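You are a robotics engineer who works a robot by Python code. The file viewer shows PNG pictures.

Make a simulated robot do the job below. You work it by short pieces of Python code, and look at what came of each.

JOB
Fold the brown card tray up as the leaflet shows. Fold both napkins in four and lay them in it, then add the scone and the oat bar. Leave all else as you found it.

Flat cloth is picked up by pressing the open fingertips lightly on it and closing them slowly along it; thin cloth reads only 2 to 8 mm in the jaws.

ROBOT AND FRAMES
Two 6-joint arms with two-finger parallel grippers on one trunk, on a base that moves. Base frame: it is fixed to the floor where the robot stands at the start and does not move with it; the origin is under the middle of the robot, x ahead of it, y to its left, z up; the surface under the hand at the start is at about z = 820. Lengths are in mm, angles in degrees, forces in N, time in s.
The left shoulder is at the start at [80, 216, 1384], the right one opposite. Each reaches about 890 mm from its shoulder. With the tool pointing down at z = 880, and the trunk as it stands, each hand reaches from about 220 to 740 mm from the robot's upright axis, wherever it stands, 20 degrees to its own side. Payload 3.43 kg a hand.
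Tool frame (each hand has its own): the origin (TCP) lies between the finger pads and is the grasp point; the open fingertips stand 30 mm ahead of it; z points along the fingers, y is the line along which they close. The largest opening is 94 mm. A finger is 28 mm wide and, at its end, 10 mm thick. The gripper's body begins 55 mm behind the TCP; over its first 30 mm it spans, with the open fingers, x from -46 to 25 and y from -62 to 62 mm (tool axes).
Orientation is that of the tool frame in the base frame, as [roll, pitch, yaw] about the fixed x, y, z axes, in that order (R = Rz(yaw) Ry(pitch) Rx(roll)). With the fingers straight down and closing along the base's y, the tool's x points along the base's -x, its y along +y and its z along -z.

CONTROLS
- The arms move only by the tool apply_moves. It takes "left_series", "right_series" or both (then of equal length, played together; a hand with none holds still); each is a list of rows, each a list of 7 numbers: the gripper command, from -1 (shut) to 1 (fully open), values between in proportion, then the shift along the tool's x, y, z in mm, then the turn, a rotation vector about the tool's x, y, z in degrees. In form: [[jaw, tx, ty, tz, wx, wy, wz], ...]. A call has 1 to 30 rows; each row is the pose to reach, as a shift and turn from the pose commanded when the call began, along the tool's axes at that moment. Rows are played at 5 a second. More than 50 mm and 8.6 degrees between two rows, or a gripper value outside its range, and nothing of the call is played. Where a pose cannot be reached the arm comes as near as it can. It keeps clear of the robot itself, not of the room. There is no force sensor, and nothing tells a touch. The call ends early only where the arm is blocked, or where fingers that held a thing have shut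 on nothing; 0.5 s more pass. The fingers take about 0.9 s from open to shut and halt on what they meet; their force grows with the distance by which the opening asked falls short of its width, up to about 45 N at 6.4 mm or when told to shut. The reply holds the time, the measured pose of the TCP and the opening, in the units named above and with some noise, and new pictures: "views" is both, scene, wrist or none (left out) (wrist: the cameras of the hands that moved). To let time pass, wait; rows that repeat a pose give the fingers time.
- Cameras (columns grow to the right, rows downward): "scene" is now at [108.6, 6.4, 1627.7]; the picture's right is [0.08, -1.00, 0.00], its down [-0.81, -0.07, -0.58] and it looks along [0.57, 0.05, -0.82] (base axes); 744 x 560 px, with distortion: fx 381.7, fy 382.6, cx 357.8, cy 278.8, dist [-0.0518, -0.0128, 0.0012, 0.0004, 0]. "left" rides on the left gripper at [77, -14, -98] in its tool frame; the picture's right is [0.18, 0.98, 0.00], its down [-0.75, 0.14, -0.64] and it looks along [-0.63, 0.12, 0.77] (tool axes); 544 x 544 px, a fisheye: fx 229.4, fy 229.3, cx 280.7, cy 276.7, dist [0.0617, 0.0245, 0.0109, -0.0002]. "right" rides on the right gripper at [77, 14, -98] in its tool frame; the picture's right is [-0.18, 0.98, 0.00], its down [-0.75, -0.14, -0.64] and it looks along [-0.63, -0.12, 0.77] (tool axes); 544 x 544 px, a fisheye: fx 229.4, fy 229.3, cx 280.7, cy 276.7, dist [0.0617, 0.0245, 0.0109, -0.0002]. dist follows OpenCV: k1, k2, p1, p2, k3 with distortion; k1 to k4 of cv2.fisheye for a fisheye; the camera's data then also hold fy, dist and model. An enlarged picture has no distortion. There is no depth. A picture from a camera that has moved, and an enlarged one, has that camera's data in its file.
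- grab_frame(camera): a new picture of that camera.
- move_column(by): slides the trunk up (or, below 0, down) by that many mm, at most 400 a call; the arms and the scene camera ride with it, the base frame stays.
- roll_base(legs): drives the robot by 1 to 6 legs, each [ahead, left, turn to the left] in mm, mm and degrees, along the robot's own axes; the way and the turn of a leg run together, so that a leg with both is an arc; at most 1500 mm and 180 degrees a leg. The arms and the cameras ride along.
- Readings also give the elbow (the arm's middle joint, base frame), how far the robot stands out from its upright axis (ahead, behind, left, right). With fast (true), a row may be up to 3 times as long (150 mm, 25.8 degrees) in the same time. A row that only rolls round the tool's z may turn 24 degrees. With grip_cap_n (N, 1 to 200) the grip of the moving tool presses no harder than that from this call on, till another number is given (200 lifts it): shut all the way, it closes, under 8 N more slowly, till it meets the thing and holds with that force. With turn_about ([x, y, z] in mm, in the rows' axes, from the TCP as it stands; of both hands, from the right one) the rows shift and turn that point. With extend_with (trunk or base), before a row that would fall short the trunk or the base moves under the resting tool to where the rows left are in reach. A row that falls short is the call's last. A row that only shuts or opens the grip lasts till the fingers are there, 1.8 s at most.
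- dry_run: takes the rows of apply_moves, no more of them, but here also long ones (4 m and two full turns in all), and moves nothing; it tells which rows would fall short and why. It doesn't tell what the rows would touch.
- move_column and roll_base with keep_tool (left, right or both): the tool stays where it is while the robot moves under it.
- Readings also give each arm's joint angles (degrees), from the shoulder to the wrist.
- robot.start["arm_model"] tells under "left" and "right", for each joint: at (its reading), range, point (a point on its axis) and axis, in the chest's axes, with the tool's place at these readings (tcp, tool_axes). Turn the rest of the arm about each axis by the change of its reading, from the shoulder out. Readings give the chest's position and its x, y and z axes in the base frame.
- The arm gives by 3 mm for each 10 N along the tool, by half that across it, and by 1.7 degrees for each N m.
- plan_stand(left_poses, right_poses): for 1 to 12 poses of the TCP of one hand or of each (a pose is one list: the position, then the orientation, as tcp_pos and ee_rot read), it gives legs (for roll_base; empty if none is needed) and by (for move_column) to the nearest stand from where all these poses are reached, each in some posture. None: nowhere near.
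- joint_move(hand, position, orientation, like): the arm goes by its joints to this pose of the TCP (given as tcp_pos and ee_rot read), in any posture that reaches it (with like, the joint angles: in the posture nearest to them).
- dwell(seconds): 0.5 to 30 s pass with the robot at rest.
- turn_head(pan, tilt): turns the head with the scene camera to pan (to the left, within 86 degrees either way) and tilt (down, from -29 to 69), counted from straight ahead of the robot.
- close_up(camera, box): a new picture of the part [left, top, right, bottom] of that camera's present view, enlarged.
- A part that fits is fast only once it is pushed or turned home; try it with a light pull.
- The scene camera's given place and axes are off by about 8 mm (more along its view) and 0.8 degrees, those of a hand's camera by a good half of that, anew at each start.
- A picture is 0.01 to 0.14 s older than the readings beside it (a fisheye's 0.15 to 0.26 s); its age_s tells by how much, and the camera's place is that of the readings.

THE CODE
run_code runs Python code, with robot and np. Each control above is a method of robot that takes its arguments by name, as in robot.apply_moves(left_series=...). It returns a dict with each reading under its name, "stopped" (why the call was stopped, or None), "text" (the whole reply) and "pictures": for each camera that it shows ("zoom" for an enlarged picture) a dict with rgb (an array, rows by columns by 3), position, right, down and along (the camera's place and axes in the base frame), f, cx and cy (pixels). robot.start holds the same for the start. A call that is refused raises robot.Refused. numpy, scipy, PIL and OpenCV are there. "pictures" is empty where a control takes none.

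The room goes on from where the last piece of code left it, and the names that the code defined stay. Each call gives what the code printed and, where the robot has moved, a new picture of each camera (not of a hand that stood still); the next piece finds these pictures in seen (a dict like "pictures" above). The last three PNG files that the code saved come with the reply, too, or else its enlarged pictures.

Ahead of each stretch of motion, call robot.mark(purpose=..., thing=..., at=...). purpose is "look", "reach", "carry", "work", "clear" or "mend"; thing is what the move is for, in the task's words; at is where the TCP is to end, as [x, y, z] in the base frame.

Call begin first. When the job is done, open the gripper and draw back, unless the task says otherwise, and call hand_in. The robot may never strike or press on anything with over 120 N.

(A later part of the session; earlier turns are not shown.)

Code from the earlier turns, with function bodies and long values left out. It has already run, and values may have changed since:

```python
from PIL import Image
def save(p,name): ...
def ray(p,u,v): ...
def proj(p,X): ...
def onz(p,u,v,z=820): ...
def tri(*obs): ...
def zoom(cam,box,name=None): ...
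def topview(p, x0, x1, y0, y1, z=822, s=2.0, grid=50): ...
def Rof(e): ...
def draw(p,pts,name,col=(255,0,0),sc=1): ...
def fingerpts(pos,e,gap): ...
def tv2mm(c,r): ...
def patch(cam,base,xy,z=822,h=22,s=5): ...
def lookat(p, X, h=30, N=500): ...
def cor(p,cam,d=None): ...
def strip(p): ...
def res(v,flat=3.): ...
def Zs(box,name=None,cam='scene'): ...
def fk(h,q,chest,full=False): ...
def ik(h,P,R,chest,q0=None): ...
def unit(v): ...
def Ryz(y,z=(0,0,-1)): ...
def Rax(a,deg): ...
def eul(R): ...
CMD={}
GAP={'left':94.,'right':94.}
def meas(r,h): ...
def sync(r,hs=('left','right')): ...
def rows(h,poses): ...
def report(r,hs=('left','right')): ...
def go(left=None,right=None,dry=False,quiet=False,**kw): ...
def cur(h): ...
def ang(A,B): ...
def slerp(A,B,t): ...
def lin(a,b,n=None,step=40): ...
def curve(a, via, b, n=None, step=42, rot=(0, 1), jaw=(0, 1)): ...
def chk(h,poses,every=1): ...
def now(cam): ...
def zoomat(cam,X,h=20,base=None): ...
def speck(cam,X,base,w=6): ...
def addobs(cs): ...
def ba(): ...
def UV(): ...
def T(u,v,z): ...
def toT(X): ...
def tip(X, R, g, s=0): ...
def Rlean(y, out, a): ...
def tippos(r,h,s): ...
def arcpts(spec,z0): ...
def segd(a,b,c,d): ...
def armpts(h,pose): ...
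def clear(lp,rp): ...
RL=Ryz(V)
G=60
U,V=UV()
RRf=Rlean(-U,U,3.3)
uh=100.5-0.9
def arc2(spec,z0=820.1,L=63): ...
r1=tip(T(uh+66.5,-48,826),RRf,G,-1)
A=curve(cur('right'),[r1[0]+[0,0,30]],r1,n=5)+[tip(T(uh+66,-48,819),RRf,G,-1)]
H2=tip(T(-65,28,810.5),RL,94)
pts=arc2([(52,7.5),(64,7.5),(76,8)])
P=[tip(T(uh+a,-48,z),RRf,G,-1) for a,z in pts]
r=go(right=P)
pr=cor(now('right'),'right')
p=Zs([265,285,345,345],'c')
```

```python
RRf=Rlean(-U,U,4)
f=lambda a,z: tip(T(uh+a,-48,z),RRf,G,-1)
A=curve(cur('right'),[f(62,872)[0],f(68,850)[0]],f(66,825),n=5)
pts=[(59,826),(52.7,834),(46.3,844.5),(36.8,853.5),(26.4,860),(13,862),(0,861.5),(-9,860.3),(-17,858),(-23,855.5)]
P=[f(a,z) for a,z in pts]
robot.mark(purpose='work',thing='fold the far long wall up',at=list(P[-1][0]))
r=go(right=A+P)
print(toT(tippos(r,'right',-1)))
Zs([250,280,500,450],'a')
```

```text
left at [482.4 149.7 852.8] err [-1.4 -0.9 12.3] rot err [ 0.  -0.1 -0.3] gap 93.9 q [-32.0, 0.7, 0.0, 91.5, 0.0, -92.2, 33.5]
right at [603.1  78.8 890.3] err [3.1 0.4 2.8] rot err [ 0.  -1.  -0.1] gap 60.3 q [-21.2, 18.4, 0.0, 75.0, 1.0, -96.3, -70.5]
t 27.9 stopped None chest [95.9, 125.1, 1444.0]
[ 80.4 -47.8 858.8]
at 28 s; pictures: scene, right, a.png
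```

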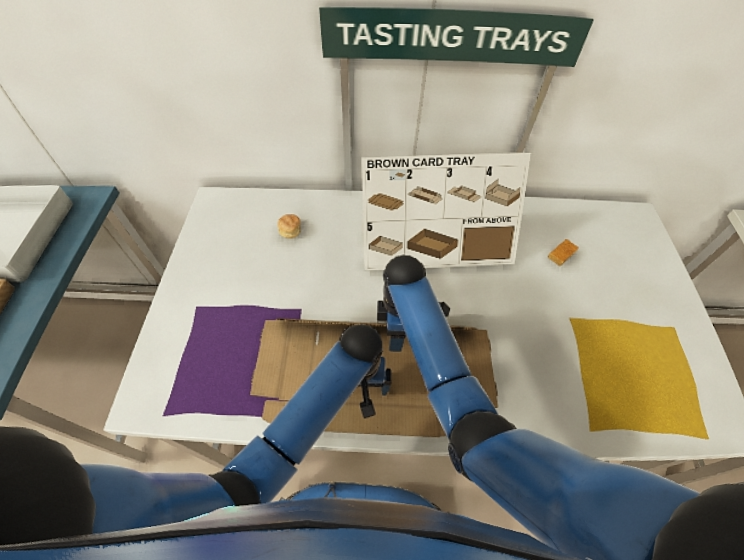

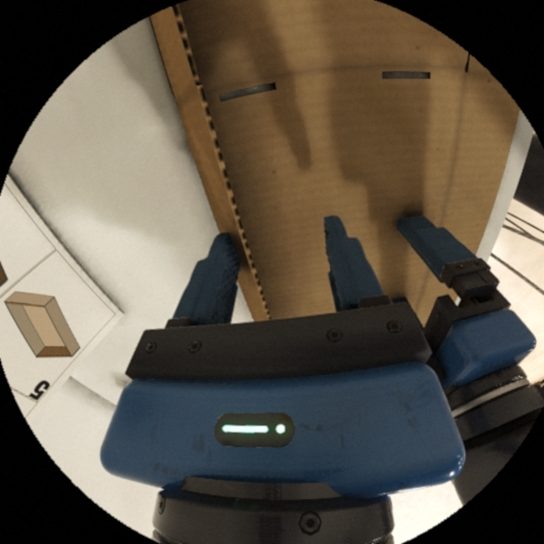

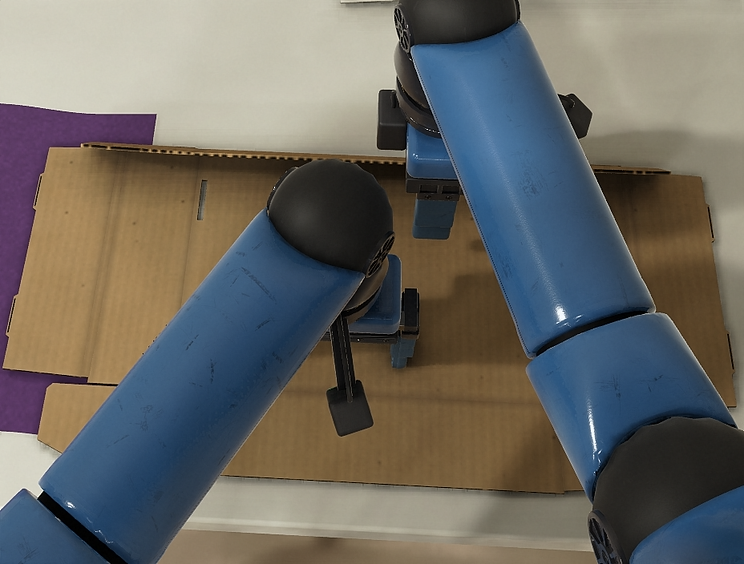

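```python
r=go(right=[f(-10,861),f(4,864),f(17,866)])
print(toT(tippos(r,'right',-1)))
p=Zs([240,285,500,450])
Image.fromarray(topview(p,330,760,-200,440,z=822.5,s=2.2)).save('b.png')
Zs([150,0,330,240],'a','right')
```

```text
left at [482.5 149.7 852.8] err [-1.3 -0.9 12.3] rot err [ 0.  -0.1 -0.3] gap 93.9 q [-32.0, 0.7, 0.0, 91.5, 0.0, -92.2, 33.5]
right at [641.   79.7 897.6] err [ 1.  -0.1 -0.4] rot err [-0.1 -0.1  0. ] gap 59.9 q [-19.7, 25.5, 0.0, 65.3, 1.2, -94.8, -72.1]
t 29.1 stopped None chest [96.0, 125.2, 1443.9]
[117.6 -48.2 865.6]
at 29 s; pictures: scene, right, b.png, a.png
```

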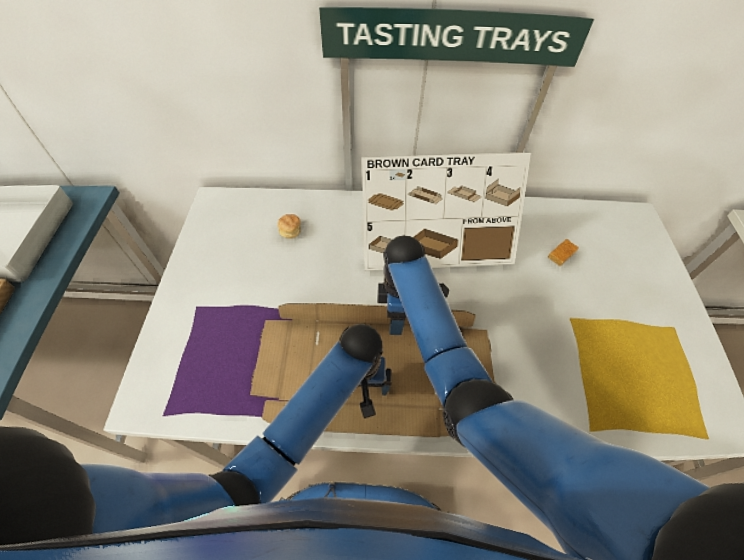

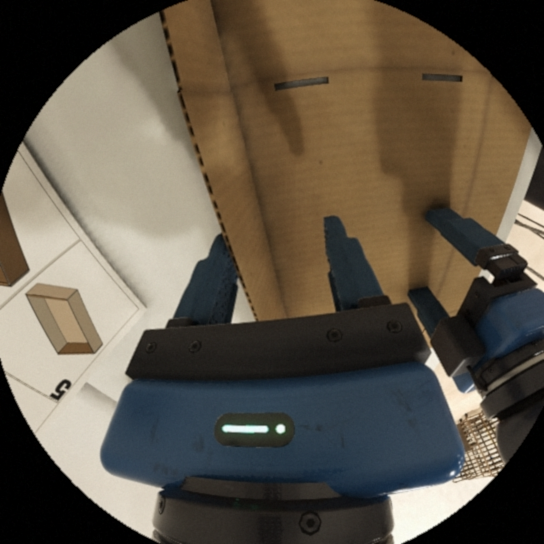

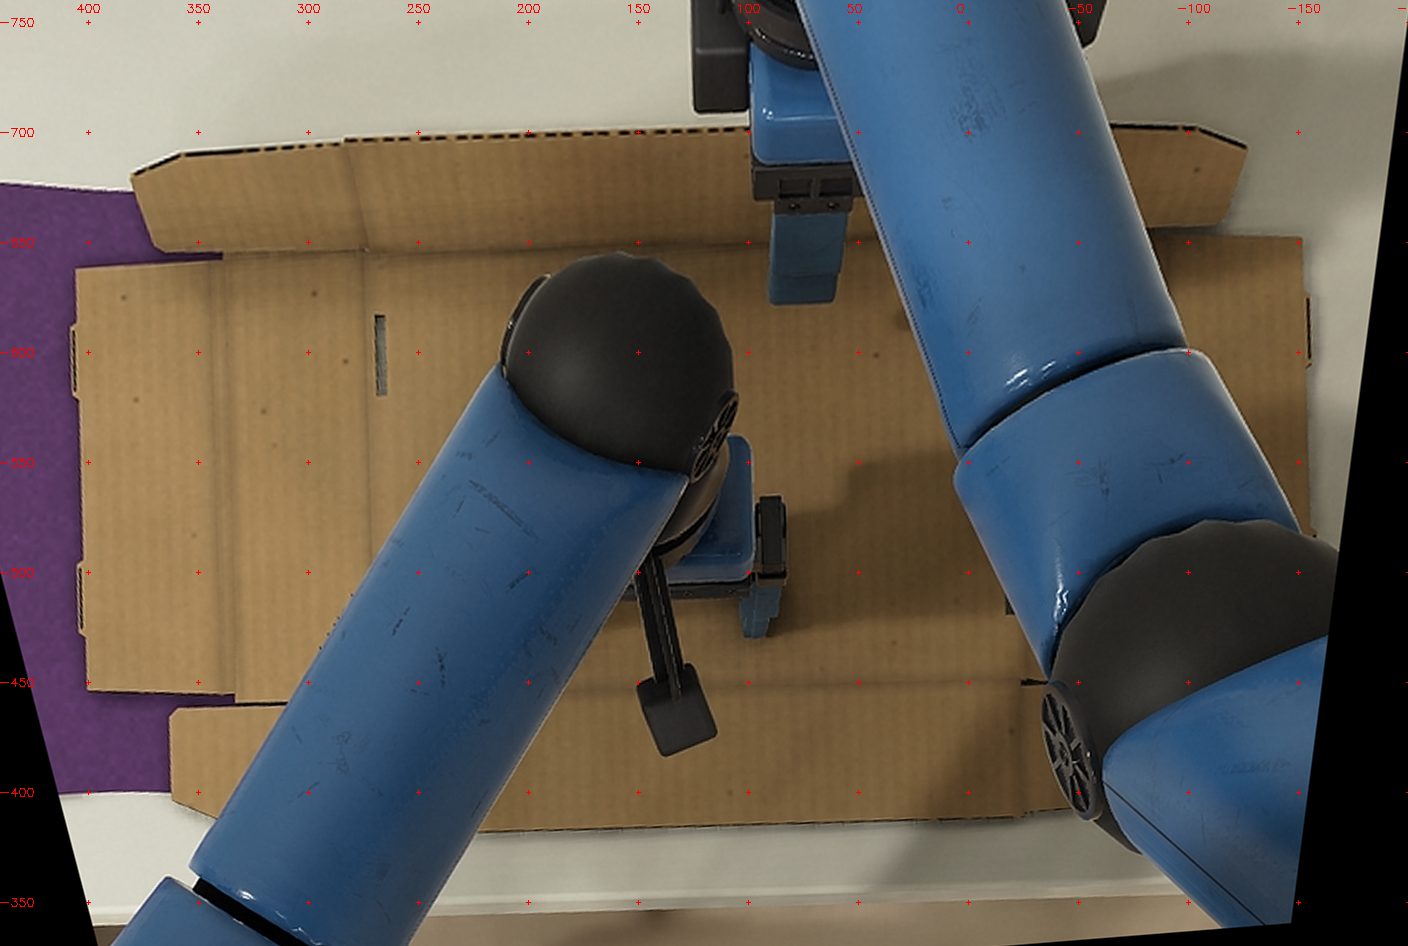

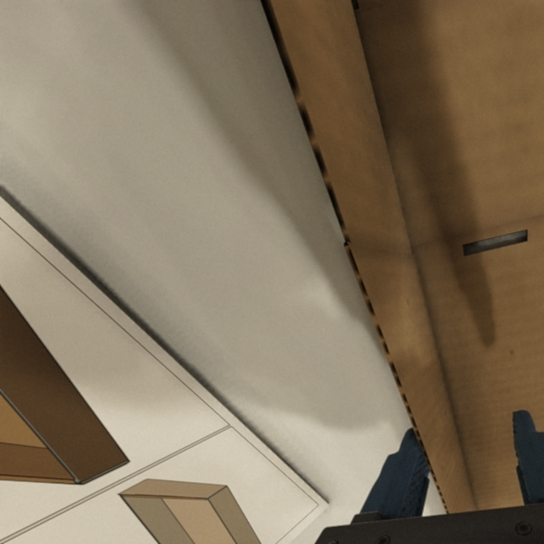

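```python
g=lambda a,z,G_=38: tip(T(uh+a,-48,z),RRf,G_,-1)
H2=cur('left')
print(clear(H2,g(-35,846)))
P=[g(6,864,48),g(-6,862,38),g(-17,859),g(-26,854),g(-31.5,849),g(-35,845.5)]
r=go(right=P)
print(toT(tippos(r,'right',-1)))
pa=Zs([240,285,500,450])
r=go(right=[g(-24,856),g(-8,863),g(8,866),g(20,868)])
print(toT(tippos(r,'right',-1)))
p=Zs([240,285,500,450])
Image.fromarray(np.vstack([topview(q,570,760,-200,440,z=822.5,s=2.2) for q in(pa,p)])).save('b.png')
```

```text
{'axes': 122, 'grip': 18, 'ik': (0.0, 0.0)}
left at [482.5 149.7 852.8] err [-1.3 -0.9 12.3] rot err [ 0.  -0.1 -0.3] gap 93.9 q [-32.0, 0.7, 0.0, 91.4, 0.1, -92.2, 33.5]
right at [603.9  78.7 881.8] err [4.9 0.3 5. ] rot err [ 0.  -1.3 -0.1] gap 38.8 q [-21.3, 18.4, 0.0, 73.4, 0.9, -94.5, -70.5]
t 30.5 stopped None chest [96.0, 125.0, 1444.1]
[ 70.6 -47.9 850.9]
left at [482.5 149.7 852.8] err [-1.3 -0.9 12.3] rot err [ 0.  -0.1 -0.3] gap 93.9 q [-32.0, 0.7, 0.0, 91.5, 0.0, -92.2, 33.5]
right at [654.2  80.  899.1] err [ 0.2 -0.2 -0.2] rot err [-0.1 -0.1  0. ] gap 37.9 q [-19.3, 28.0, 0.0, 61.6, 1.1, -93.5, -72.6]
t 31.9 stopped None chest [96.0, 125.2, 1443.9]
[119.8 -48.3 867.9]
at 32 s; pictures: scene, right, b.png
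```

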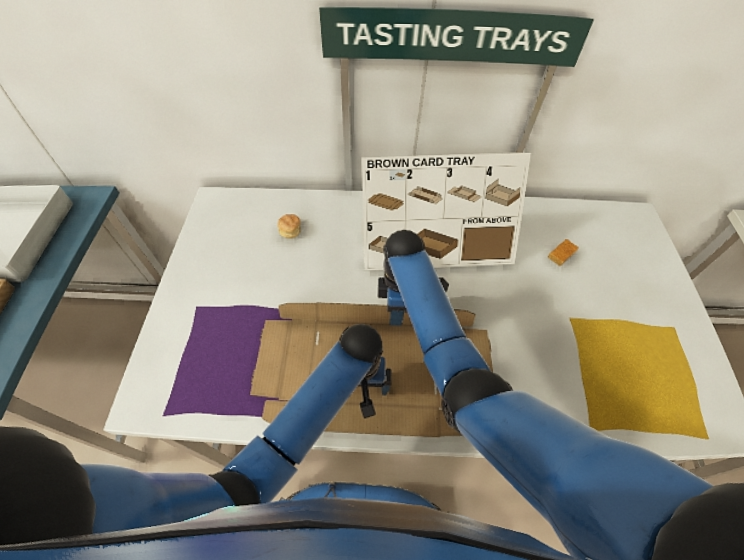

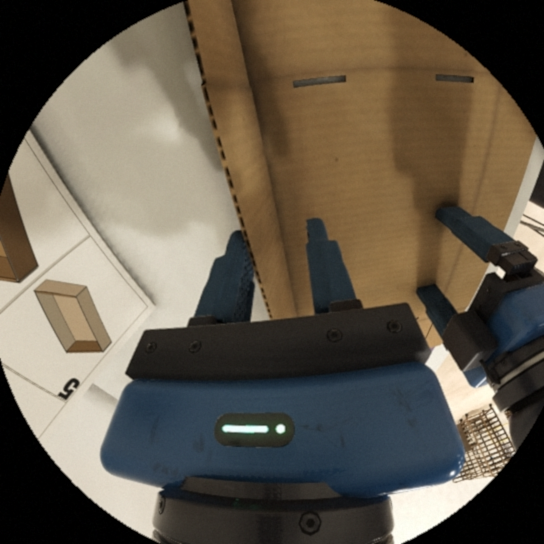

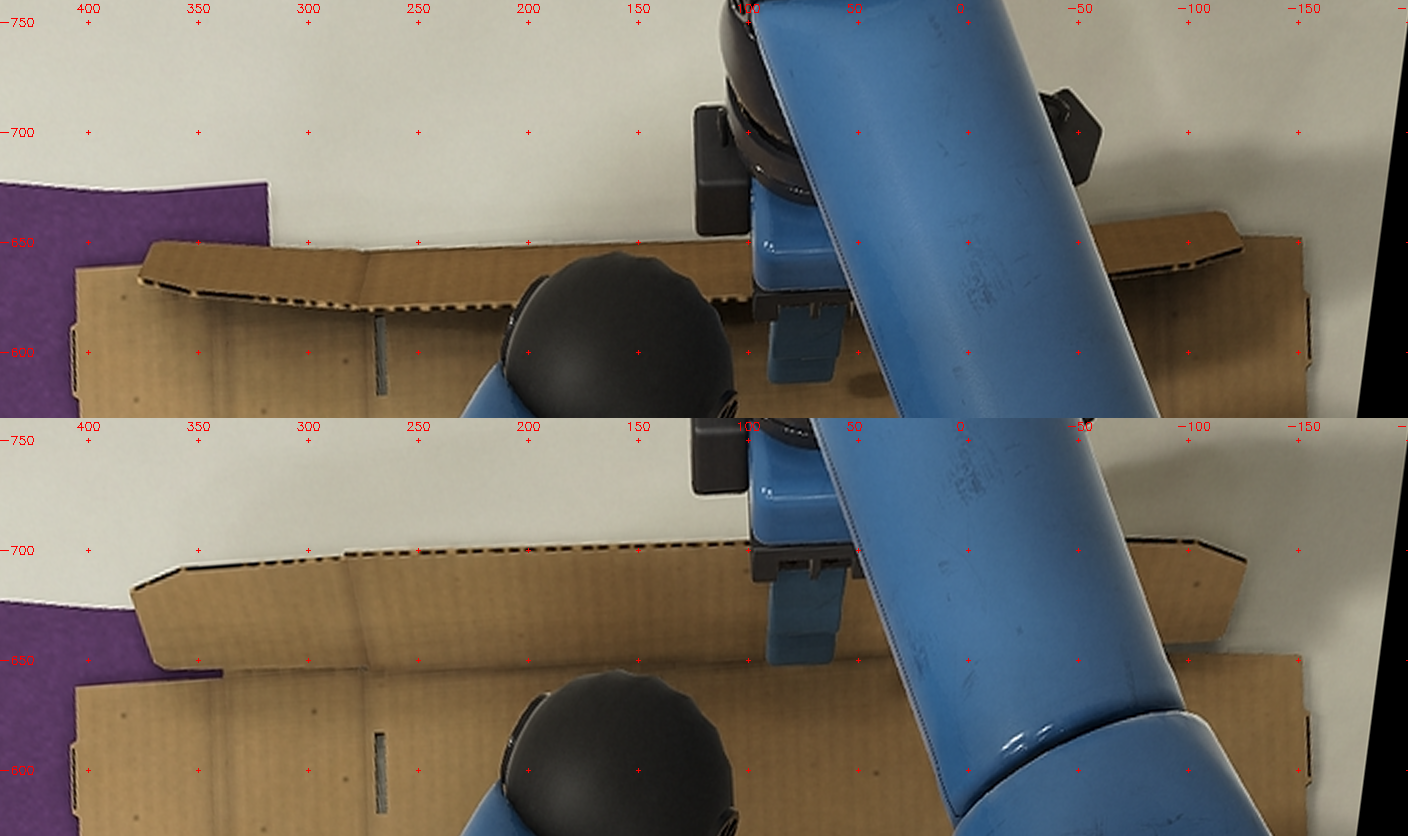

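```python
r=go(right=[g(34,866),g(48,860)])
print(toT(tippos(r,'right',-1)))
p=Zs([240,285,500,450])
Image.fromarray(topview(p,570,760,-200,440,z=822.5,s=2.2)).save('b.png')
```

```text
left at [482.5 149.7 852.8] err [-1.3 -0.9 12.3] rot err [ 0.  -0.1 -0.3] gap 93.9 q [-32.0, 0.7, 0.0, 91.4, 0.0, -92.1, 33.5]
right at [682.2  80.7 892.2] err [ 0.2 -0.5  0.9] rot err [-0.1 -0.3  0. ] gap 37.9 q [-18.4, 34.3, 0.0, 49.7, 1.0, -87.7, -73.6]
t 32.9 stopped None chest [95.8, 125.2, 1443.9]
[147.9 -48.5 861. ]
at 33 s; pictures: scene, right, b.png
```

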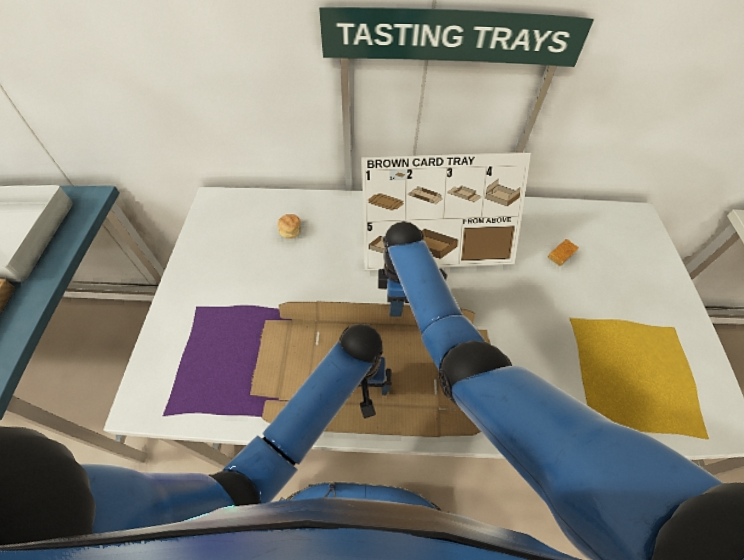

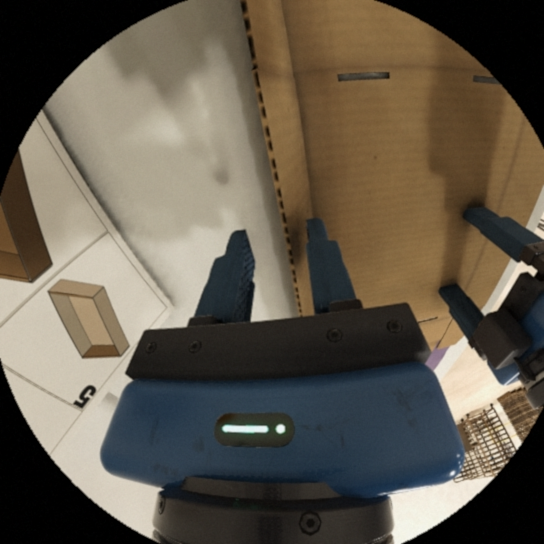

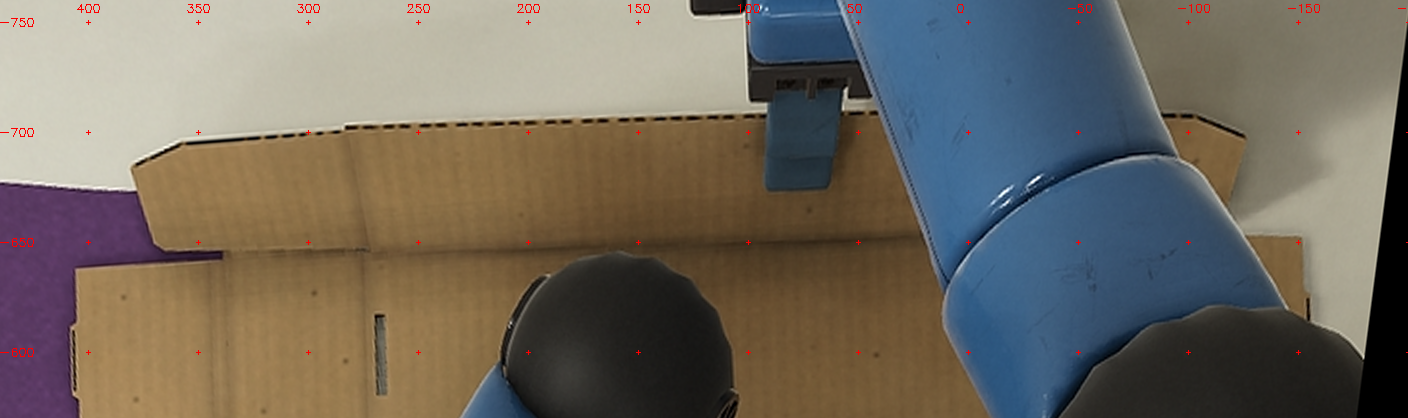

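```python
def onarc(t,r=50,lead=0):
    t=np.radians(t);return (r*np.cos(t)+(1.4-lead)*np.sin(t),822+r*np.sin(t)-(1.4-lead)*np.cos(t))
pts=[(30,868),(14,872),onarc(92,50,1),onarc(108,50,2),onarc(124,50,3),onarc(140,50,4),onarc(154,50,5),onarc(166,50,6)]
P=[g(a,z) for a,z in pts]
print(clear(H2,P[-1]),clear(H2,P[-3]),pts[-1])
robot.mark(purpose='work',thing='set the crease of the far long wall',at=list(P[-1][0]))
r=go(right=P)
q=toT(tippos(r,'right',-1));print(q,np.degrees(np.arctan2(q[2]-822,q[0]-100.5)))
pa=Zs([240,285,500,450])
Image.fromarray(topview(pa,500,760,-200,440,z=822.5,s=2.2)).save('b.png')
```

```text
{'axes': 114, 'grip': 11, 'ik': (0.0, 0.0)} {'axes': 123, 'grip': 16, 'ik': (0.0, 0.0)} (np.float64(-49.6276270335583), np.float64(829.6327344391137))
left at [482.4 149.6 852.8] err [-1.4 -1.  12.3] rot err [ 0.  -0.4 -0.3] gap 93.9 q [-31.9, 0.8, 0.0, 91.1, 0.0, -91.8, 33.4]
right at [590.5  78.  878.9] err [ 6.1  0.1 18. ] rot err [ 0.1 -2.7 -0.2] gap 38.1 q [-21.9, 15.8, 0.0, 76.5, 0.5, -93.8, -69.7]
t 35.0 stopped None chest [92.9, 124.7, 1444.3]
[ 57.6 -48.2 848.5] 148.32519620980688
at 35 s; pictures: scene, right, b.png
```

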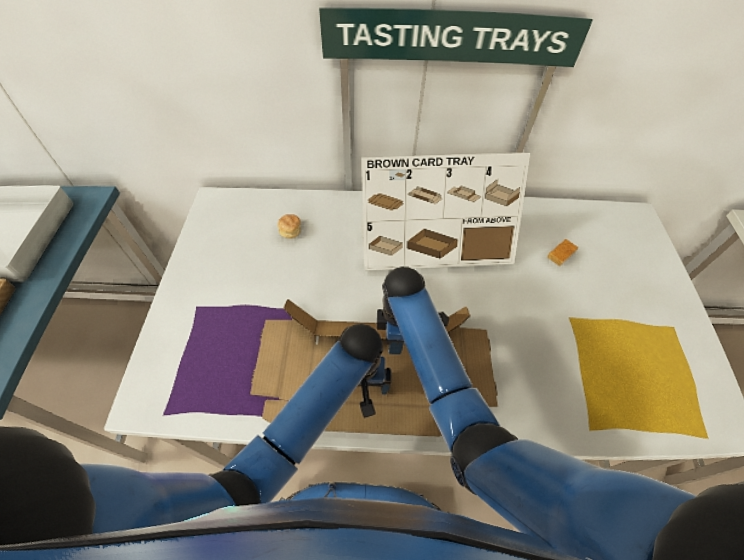

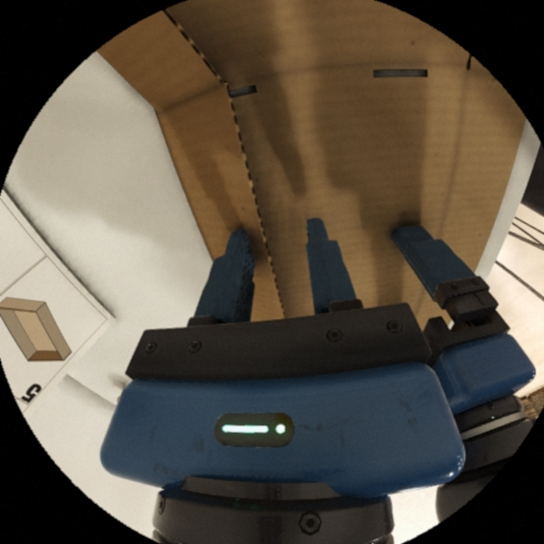

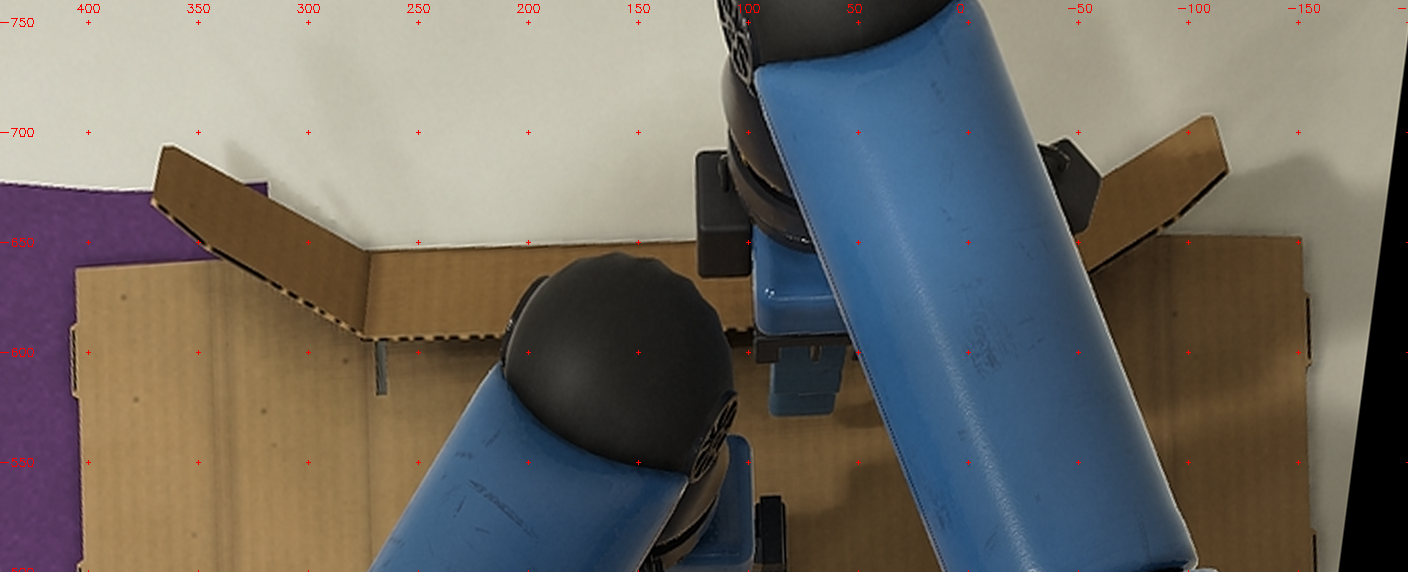

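```python
pts=[onarc(148,51,0),onarc(130,51,0),onarc(108,51,0),(4,873),(22,872)]
P=[g(a,z) for a,z in pts]
r=go(right=P)
p=Zs([240,285,500,450])
Image.fromarray(topview(p,500,760,-200,440,z=822.5,s=2.2)).save('b.png')
```

```text
left at [482.6 149.6 852.8] err [-1.2 -1.  12.3] rot err [ 0.  -0.1 -0.3] gap 93.9 q [-32.1, 0.7, 0.0, 91.5, 0.0, -92.2, 33.6]
right at [656.9  80.  903. ] err [ 0.9 -0.3 -0.3] rot err [-0.1 -0.1  0. ] gap 37.9 q [-19.2, 28.4, 0.0, 61.6, 1.1, -93.9, -72.7]
t 37.3 stopped None chest [96.3, 125.3, 1444.0]
at 37 s; pictures: scene, right, b.png
```

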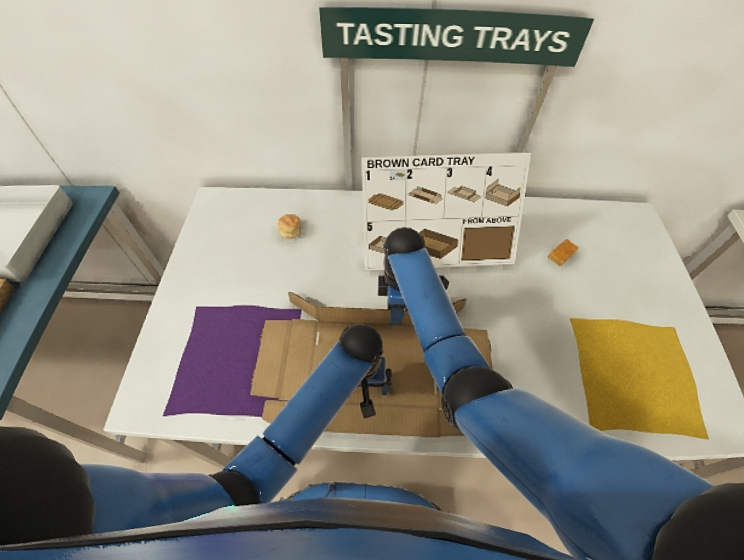

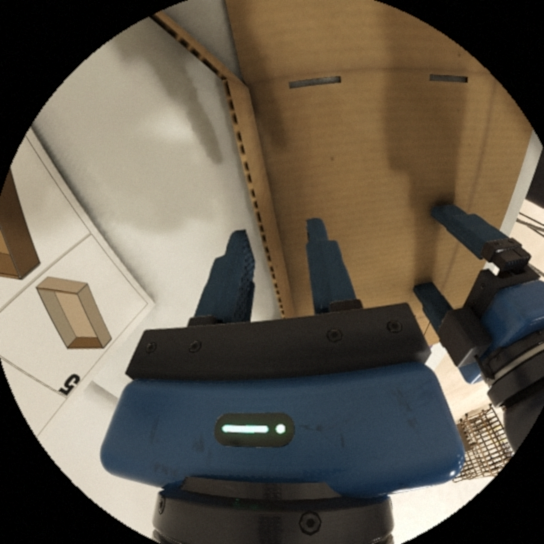

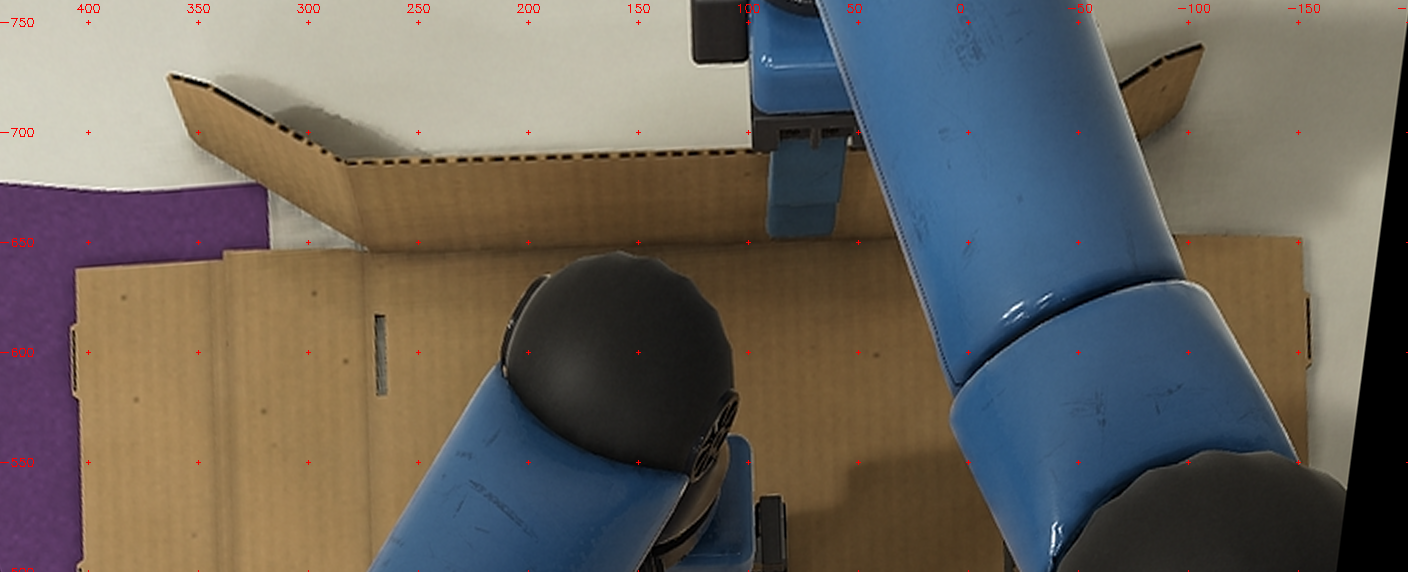

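```python
Rg=Rlean(-U,U,0)
a=cur('right')
b=tip(T(100.5,-48,858),Rg,30)
P=lin(a,b,2)+[(b[0],b[1],0)]*2
l=cur('left')
Lp=[(l[0]+[0,0,8],l[1],94),(l[0]+[0,0,18],l[1],94),(l[0]+[0,0,28],l[1],94)]
robot.mark(purpose='reach',thing='far long wall of the tray',at=list(b[0]))
r=go(Lp,P,grip_cap_n=20)
p=Zs([240,285,500,460])
Image.fromarray(topview(p,320,760,-200,440,z=822.5,s=2.2)).save('b.png')
Image.fromarray(topview(cor(now('left'),'left'),310,470,0,330,z=820.3,s=4,grid=10)).save('a.png')
```

```text
left at [483.8 150.7 869. ] err [-0.   0.1  0.5] rot err [-0.3 -0.  -0.3] gap 93.9 q [-31.8, 0.2, 0.0, 95.1, 0.2, -95.1, 33.4]
right at [651.4  79.6 887.9] err [-0.3 -0.6 -0.1] rot err [-0.   0.2 -0.1] gap 5.6 q [-19.8, 24.7, 0.0, 65.4, 0.1, -90.2, -71.9]
t 39.3 stopped None chest [99.7, 124.9, 1443.9]
at 39 s; pictures: scene, right, left, b.png, a.png
```

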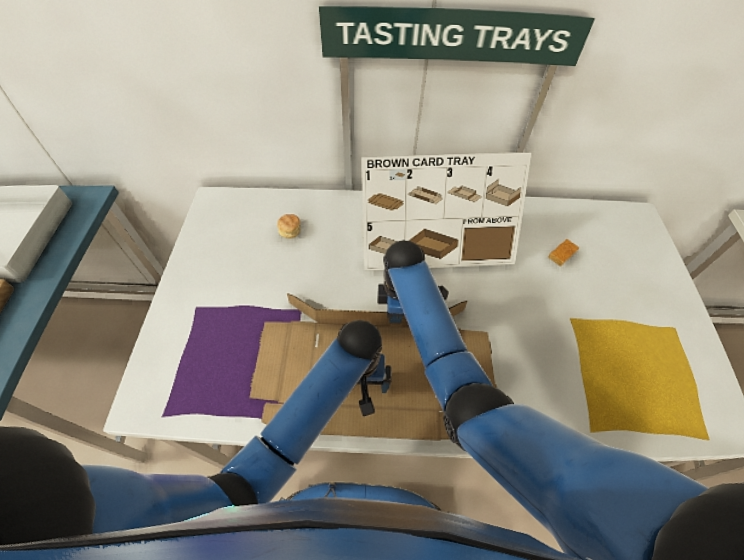

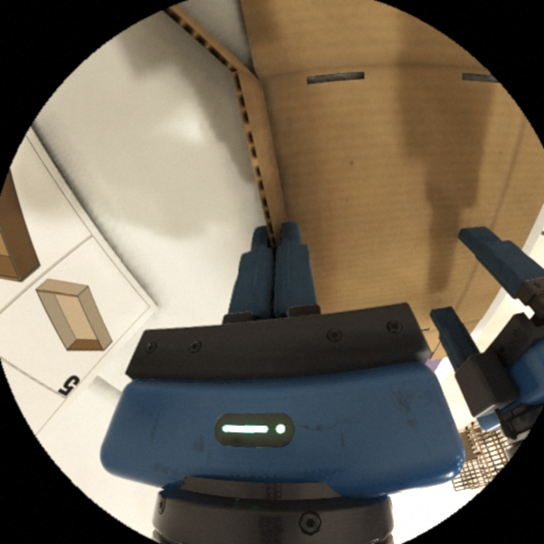

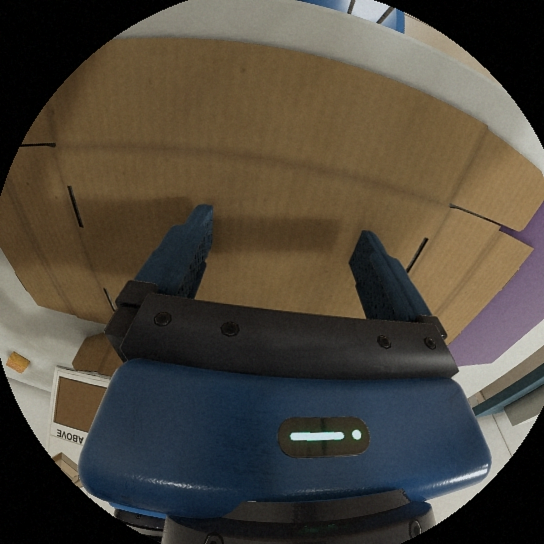

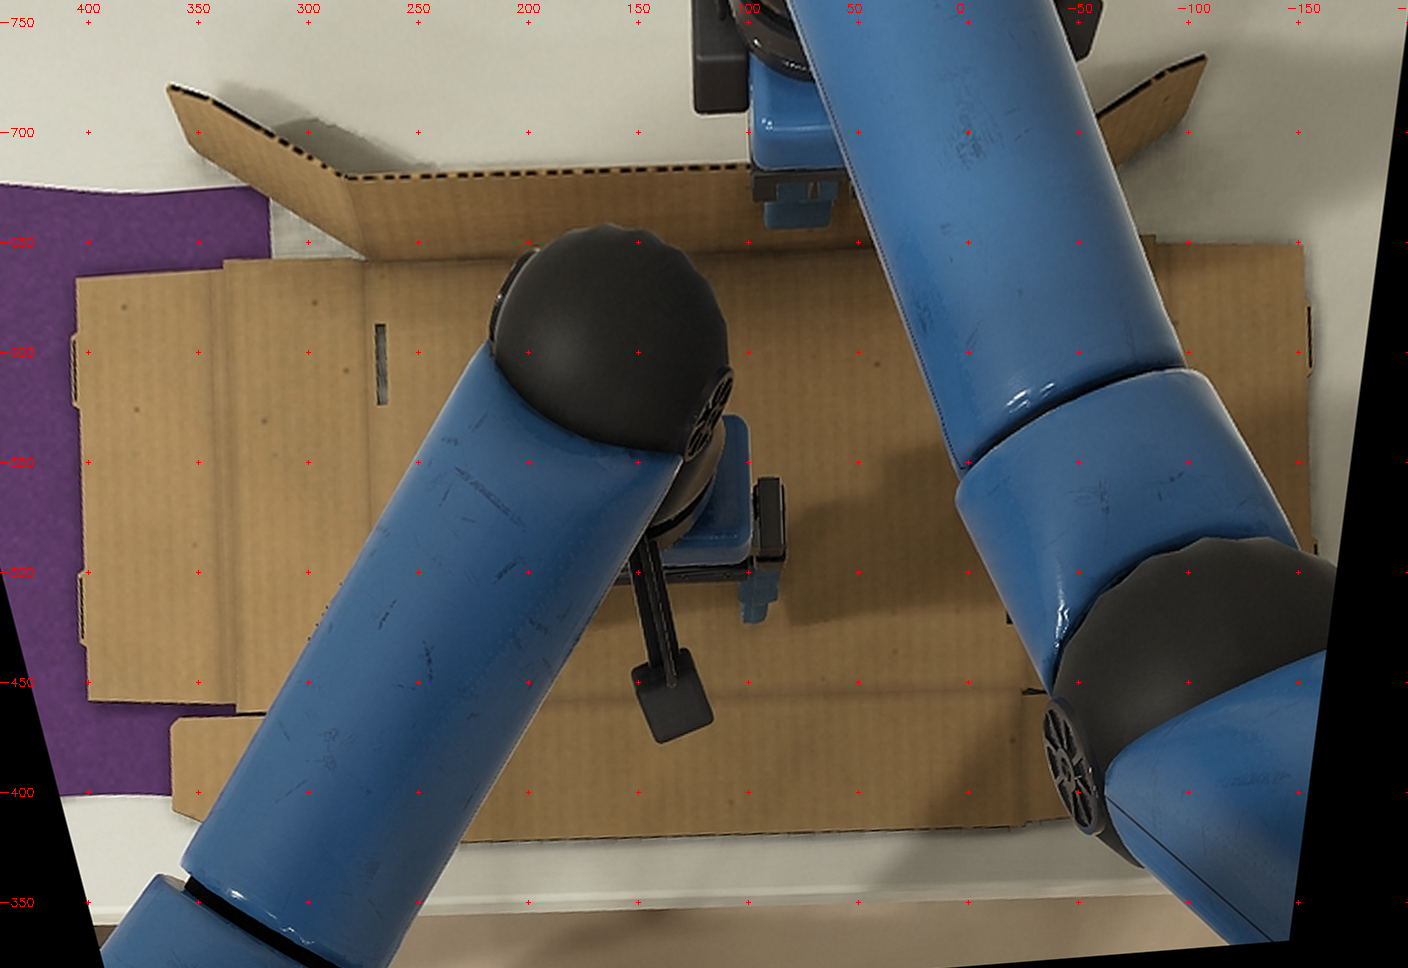

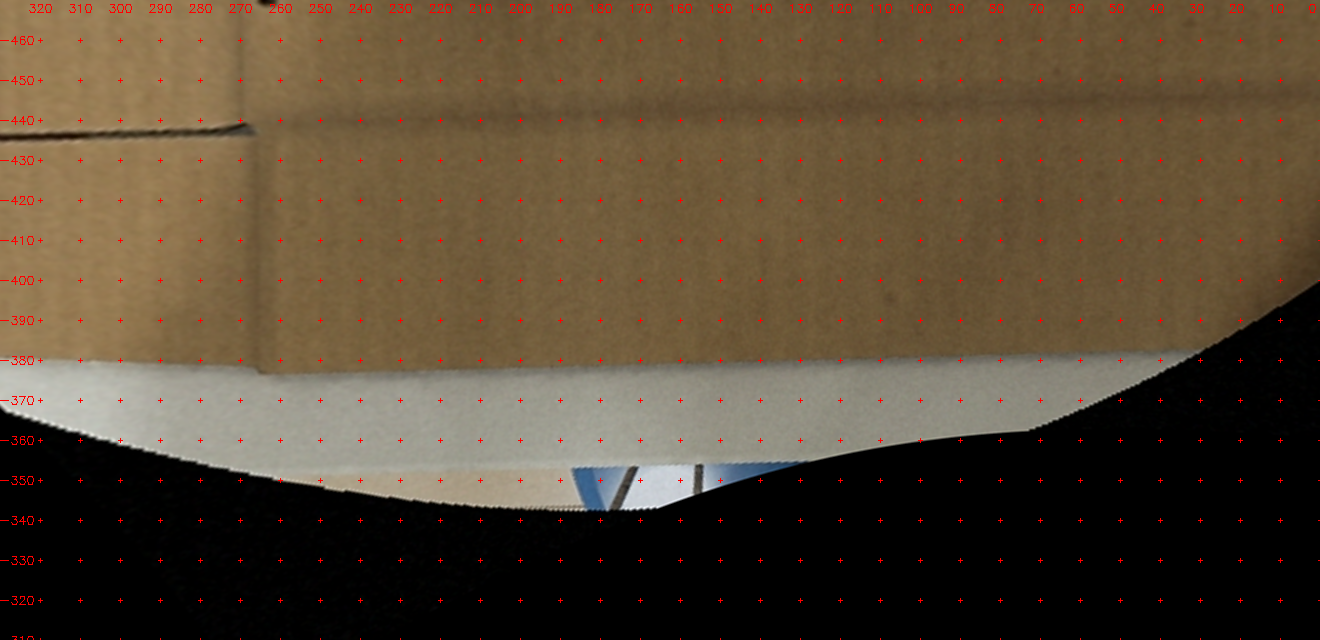

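```python
robot.mark(purpose='carry',thing='tray blank to the table edge',at=list(CMD['right'][0]+[-117,-105,0]))
r=robot.roll_base(legs=[[-117,-105,0]])
print(r['text'])
r2=robot.grab_frame(camera='scene')
p=Zs([230,270,510,470])
Image.fromarray(topview(p,220,720,-320,420,z=822.5,s=1.9)).save('b.png')
```

```text
time_s: 41.8
left_tcp_pos: [367.5, 46.2, 868.8]
left_ee_rot: [-179.7, 0.1, -178.5]
left_finger_gap: 93.9
left_joint angles: [-31.8, 0.2, 0.0, 95.0, 0.2, -95.0, 33.4]
left_elbow: [96.0, 216.0, 1082.0]
right_tcp_pos: [535.5, -24.8, 889.2]
right_ee_rot: [179.7, 0.1, -87.9]
right_finger_gap: 2.2
right_joint angles: [-19.8, 24.8, 0.0, 65.4, 0.2, -90.4, -72.4]
right_elbow: [238.0, -132.0, 1131.0]
trunk travel left (down, up): [-775.0, 65.0]
robot x, y, heading: [-15.7, 18.0, -0.1]
stands out: [600.0, 360.0, 330.0, 330.0]
chest position: [-16.8, 21.0, 1443.9]
chest axes: [[1.0, -0.0017, 0.0001], [0.0017, 1.0, 0.0], [-0.0001, 0.0, 1.0]]
head pan, tilt: [4.7, 54.8]
at 42 s; pictures: scene, right, left, b.png
```

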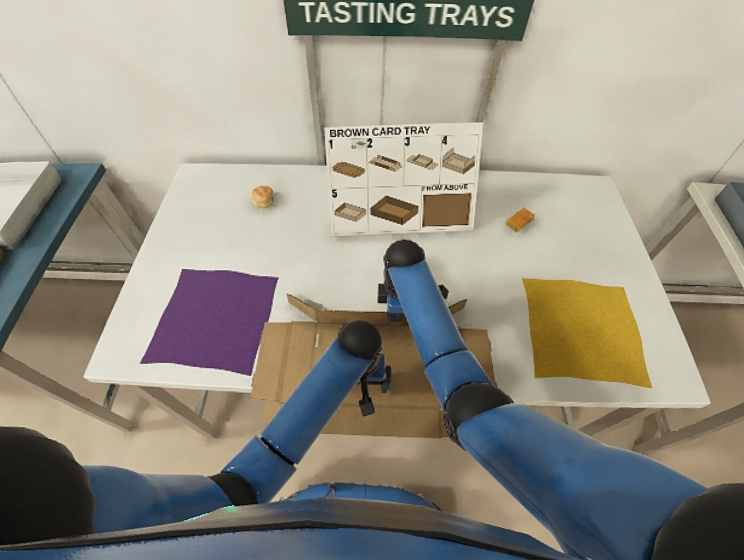

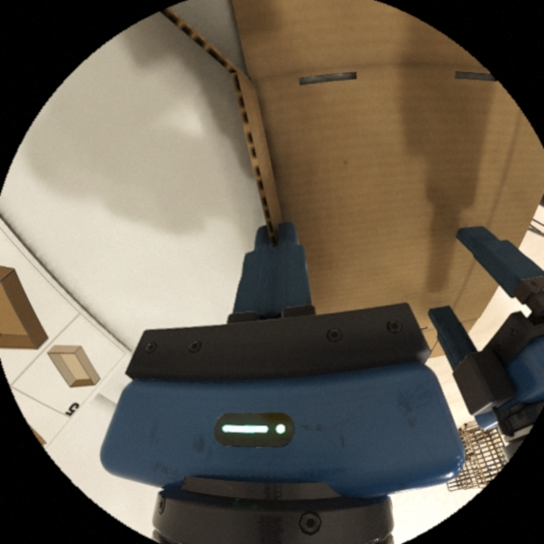

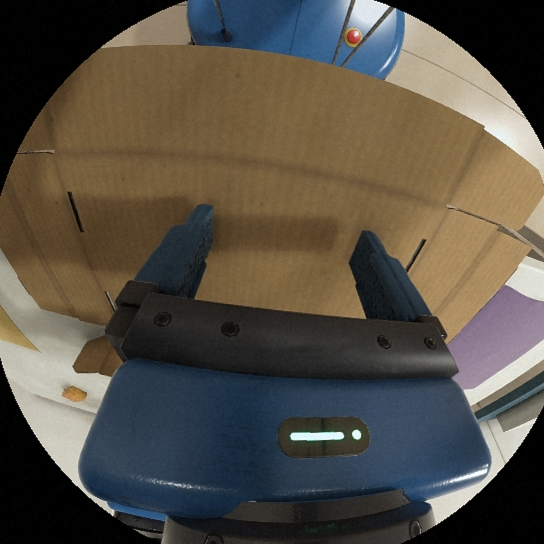

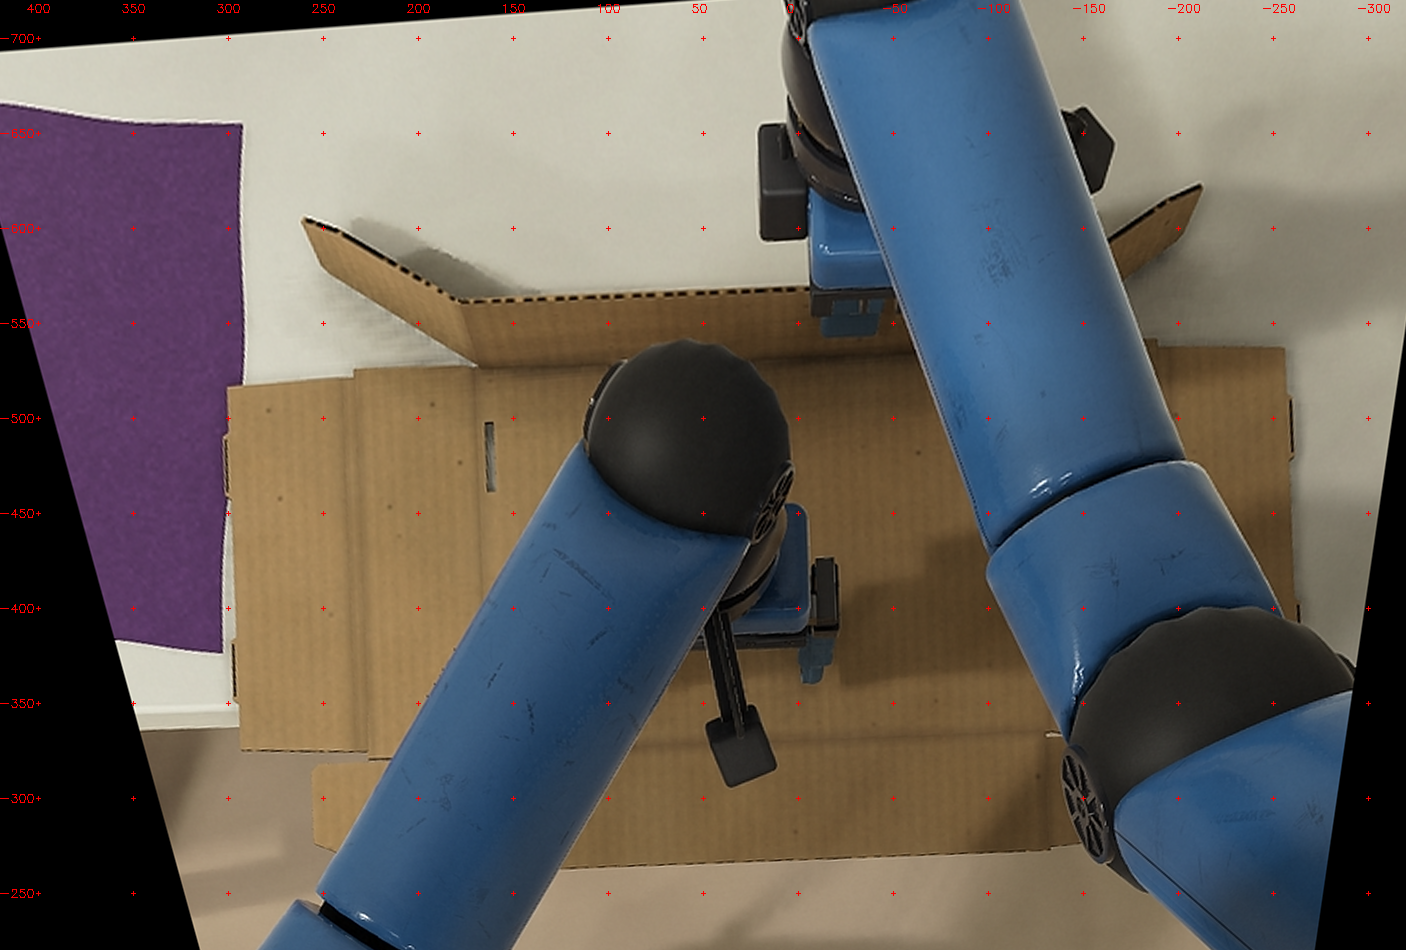

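```python
from scipy.spatial import cKDTree
def gbox(p,cam=0):
    g=[]
    for (x0,x1,y0,y1,z0,z1) in [(-14,14,-p[2]/2-12,-p[2]/2,-30,30),(-14,14,p[2]/2,p[2]/2+12,-30,30),(-20,20,-p[2]/2-18,p[2]/2+18,-55,-28),(-25,25,-64,64,-110,-52),(-48,0,-28,28,-125,-60),(58,100,cam-22,cam+22,-122,-82),(-42,42,-42,42,-200,-110)]:
        g.append(np.array(np.meshgrid(np.linspace(x0,x1,6),np.linspace(y0,y1,12),np.linspace(z0,z1,7))).reshape(3,-1).T)
    return np.vstack(g)@p[1].T+p[0]
def clear(lp,rp):
    a,e1=armpts('left',lp);b,e2=armpts('right',rp)
    D=np.array([[segd(a[i],a[i+1],b[j],b[j+1]) for j in range(3)] for i in range(3)])
    return dict(axes=round(D.min()),grip=round(cKDTree(gbox(lp,-14)).query(gbox(rp,14))[0].min()),ik=(round(e1,1),round(e2,1)))
r=robot.dwell(seconds=0.5) if False else r
sync(r);GAP['right']=0
TR=dict(c=np.array([430.6,18.4]),yaw=2.1);U,V=UV();RL=Ryz(V)
RRn=Rlean(-U,-U,25);Gn=50
def nw(a,z,v=-38,G=Gn): return tip(T(-101.7-a,v,z),RRn,G,1)
for hu,hv,pv in [(45,42,-30),(50,42,-38),(55,45,-40),(60,35,-38)]:
    H=tip(T(hu,hv,823),RL,94)
    print(hu,hv,pv,clear(H,nw(65,809,pv)),clear(H,nw(0,872,pv)),clear(H,nw(-30,862,pv)),clear(H,nw(-44,846,pv)))
```

```text
45 42 -30 {'axes': 196, 'grip': 68, 'ik': (0.0, 0.0)} {'axes': 154, 'grip': 14, 'ik': (0.0, 0.0)} {'axes': 143, 'grip': 7, 'ik': (0.0, 0.0)} {'axes': 140, 'grip': 2, 'ik': (0.0, 0.0)}
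50 42 -38 {'axes': 205, 'grip': 75, 'ik': (0.0, 0.0)} {'axes': 163, 'grip': 22, 'ik': (0.0, 0.0)} {'axes': 152, 'grip': 12, 'ik': (0.0, 0.0)} {'axes': 149, 'grip': 2, 'ik': (0.0, 0.0)}
55 45 -40 {'axes': 209, 'grip': 81, 'ik': (0.0, 0.0)} {'axes': 168, 'grip': 28, 'ik': (0.0, 0.0)} {'axes': 157, 'grip': 17, 'ik': (0.0, 0.0)} {'axes': 154, 'grip': 3, 'ik': (0.0, 0.0)}
60 35 -38 {'axes': 206, 'grip': 83, 'ik': (0.0, 0.0)} {'axes': 162, 'grip': 22, 'ik': (0.0, 0.0)} {'axes': 151, 'grip': 12, 'ik': (0.0, 0.0)} {'axes': 148, 'grip': 8, 'ik': (0.0, 0.0)}
at 42 s; pictures: none, as the robot has not moved
```

```python
for hu,hv,pv,yw in [(42,42,-35,-35),(42,45,-35,-45),(42,50,-35,-40),(45,50,-38,-30)]:
    H=tip(T(hu,hv,823),Rax([0,0,1],yw)@RL,94)
    print(hu,hv,pv,yw,clear(H,nw(0,872,pv)),clear(H,nw(-30,862,pv)),clear(H,nw(-44,846,pv)),clear(H,nw(-44,846,pv,40)))
```

```text
42 42 -35 -35 {'axes': 157, 'grip': 40, 'ik': (0.0, 0.0)} {'axes': 146, 'grip': 20, 'ik': (0.0, 0.0)} {'axes': 143, 'grip': 10, 'ik': (0.0, 0.0)} {'axes': 146, 'grip': 13, 'ik': (0.0, 0.0)}
42 45 -35 -45 {'axes': 159, 'grip': 44, 'ik': (0.0, 0.0)} {'axes': 148, 'grip': 22, 'ik': (0.0, 0.0)} {'axes': 145, 'grip': 14, 'ik': (0.0, 0.0)} {'axes': 147, 'grip': 16, 'ik': (0.0, 0.0)}
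42 50 -35 -40 {'axes': 162, 'grip': 46, 'ik': (0.0, 0.0)} {'axes': 151, 'grip': 27, 'ik': (0.0, 0.0)} {'axes': 148, 'grip': 17, 'ik': (0.0, 0.0)} {'axes': 151, 'grip': 20, 'ik': (0.0, 0.0)}
45 50 -38 -30 {'axes': 166, 'grip': 49, 'ik': (0.0, 0.0)} {'axes': 155, 'grip': 29, 'ik': (0.0, 0.0)} {'axes': 152, 'grip': 20, 'ik': (0.0, 0.0)} {'axes': 154, 'grip': 22, 'ik': (0.0, 0.0)}
at 42 s; pictures: none, as the robot has not moved
```

```python
Gn=46
RH=Rax([0,0,1],-35)@RL
Hup=tip(T(44,48,832),RH,94);Hdn=tip(T(44,48,811),RH,94)
a=cur('right');a=(a[0],a[1],20)
end=nw(67,810,-35,Gn)
Rp=[(a[0]+[0,0,3],a[1],30)]+curve((a[0]+[0,0,3],a[1],30),[T(100,-60,945),T(20,-135,935),T(-110,-110,900),end[0]+[0,0,40]],end,n=14,rot=(0.3,.9),jaw=(0,.3))
l=cur('left')
Lp=[l]*3+curve(l,[T(-20,60,872)],Hup,n=8)+lin(Hup,Hdn,4)
print([clear(x,y)['grip'] for x,y in zip(Lp,Rp)],[clear(x,y)['axes'] for x,y in zip(Lp,Rp)])
for p in Rp: print(toT(p[0]+p[1]@[0,0,30]),end='')
```

```text
[59, 60, 60, 54, 56, 58, 65, 66, 77, 90, 96, 99, 107, 108, 108] [131, 136, 144, 157, 173, 178, 181, 187, 201, 213, 214, 205, 199, 200, 204]
[103.1 -47.  862.2][102.1 -51.  878.8][ 98.6 -58.2 899.3][ 82.4 -75.8 909.8][ 60.7 -96.6 910.1][  35.5 -115.2  906. ][   4.7 -124.6  899.4][ -27.9 -124.5  891.2][ -59.9 -117.6  882.5][ -89.5 -105.5  874.5][-114.   -87.2  868. ][-130.8  -63.8  863.5][-143.2  -43.1  855.1][-147.9  -35.   836.8][-147.9  -35.   819.7]
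at 42 s; pictures: none, as the robot has not moved
```

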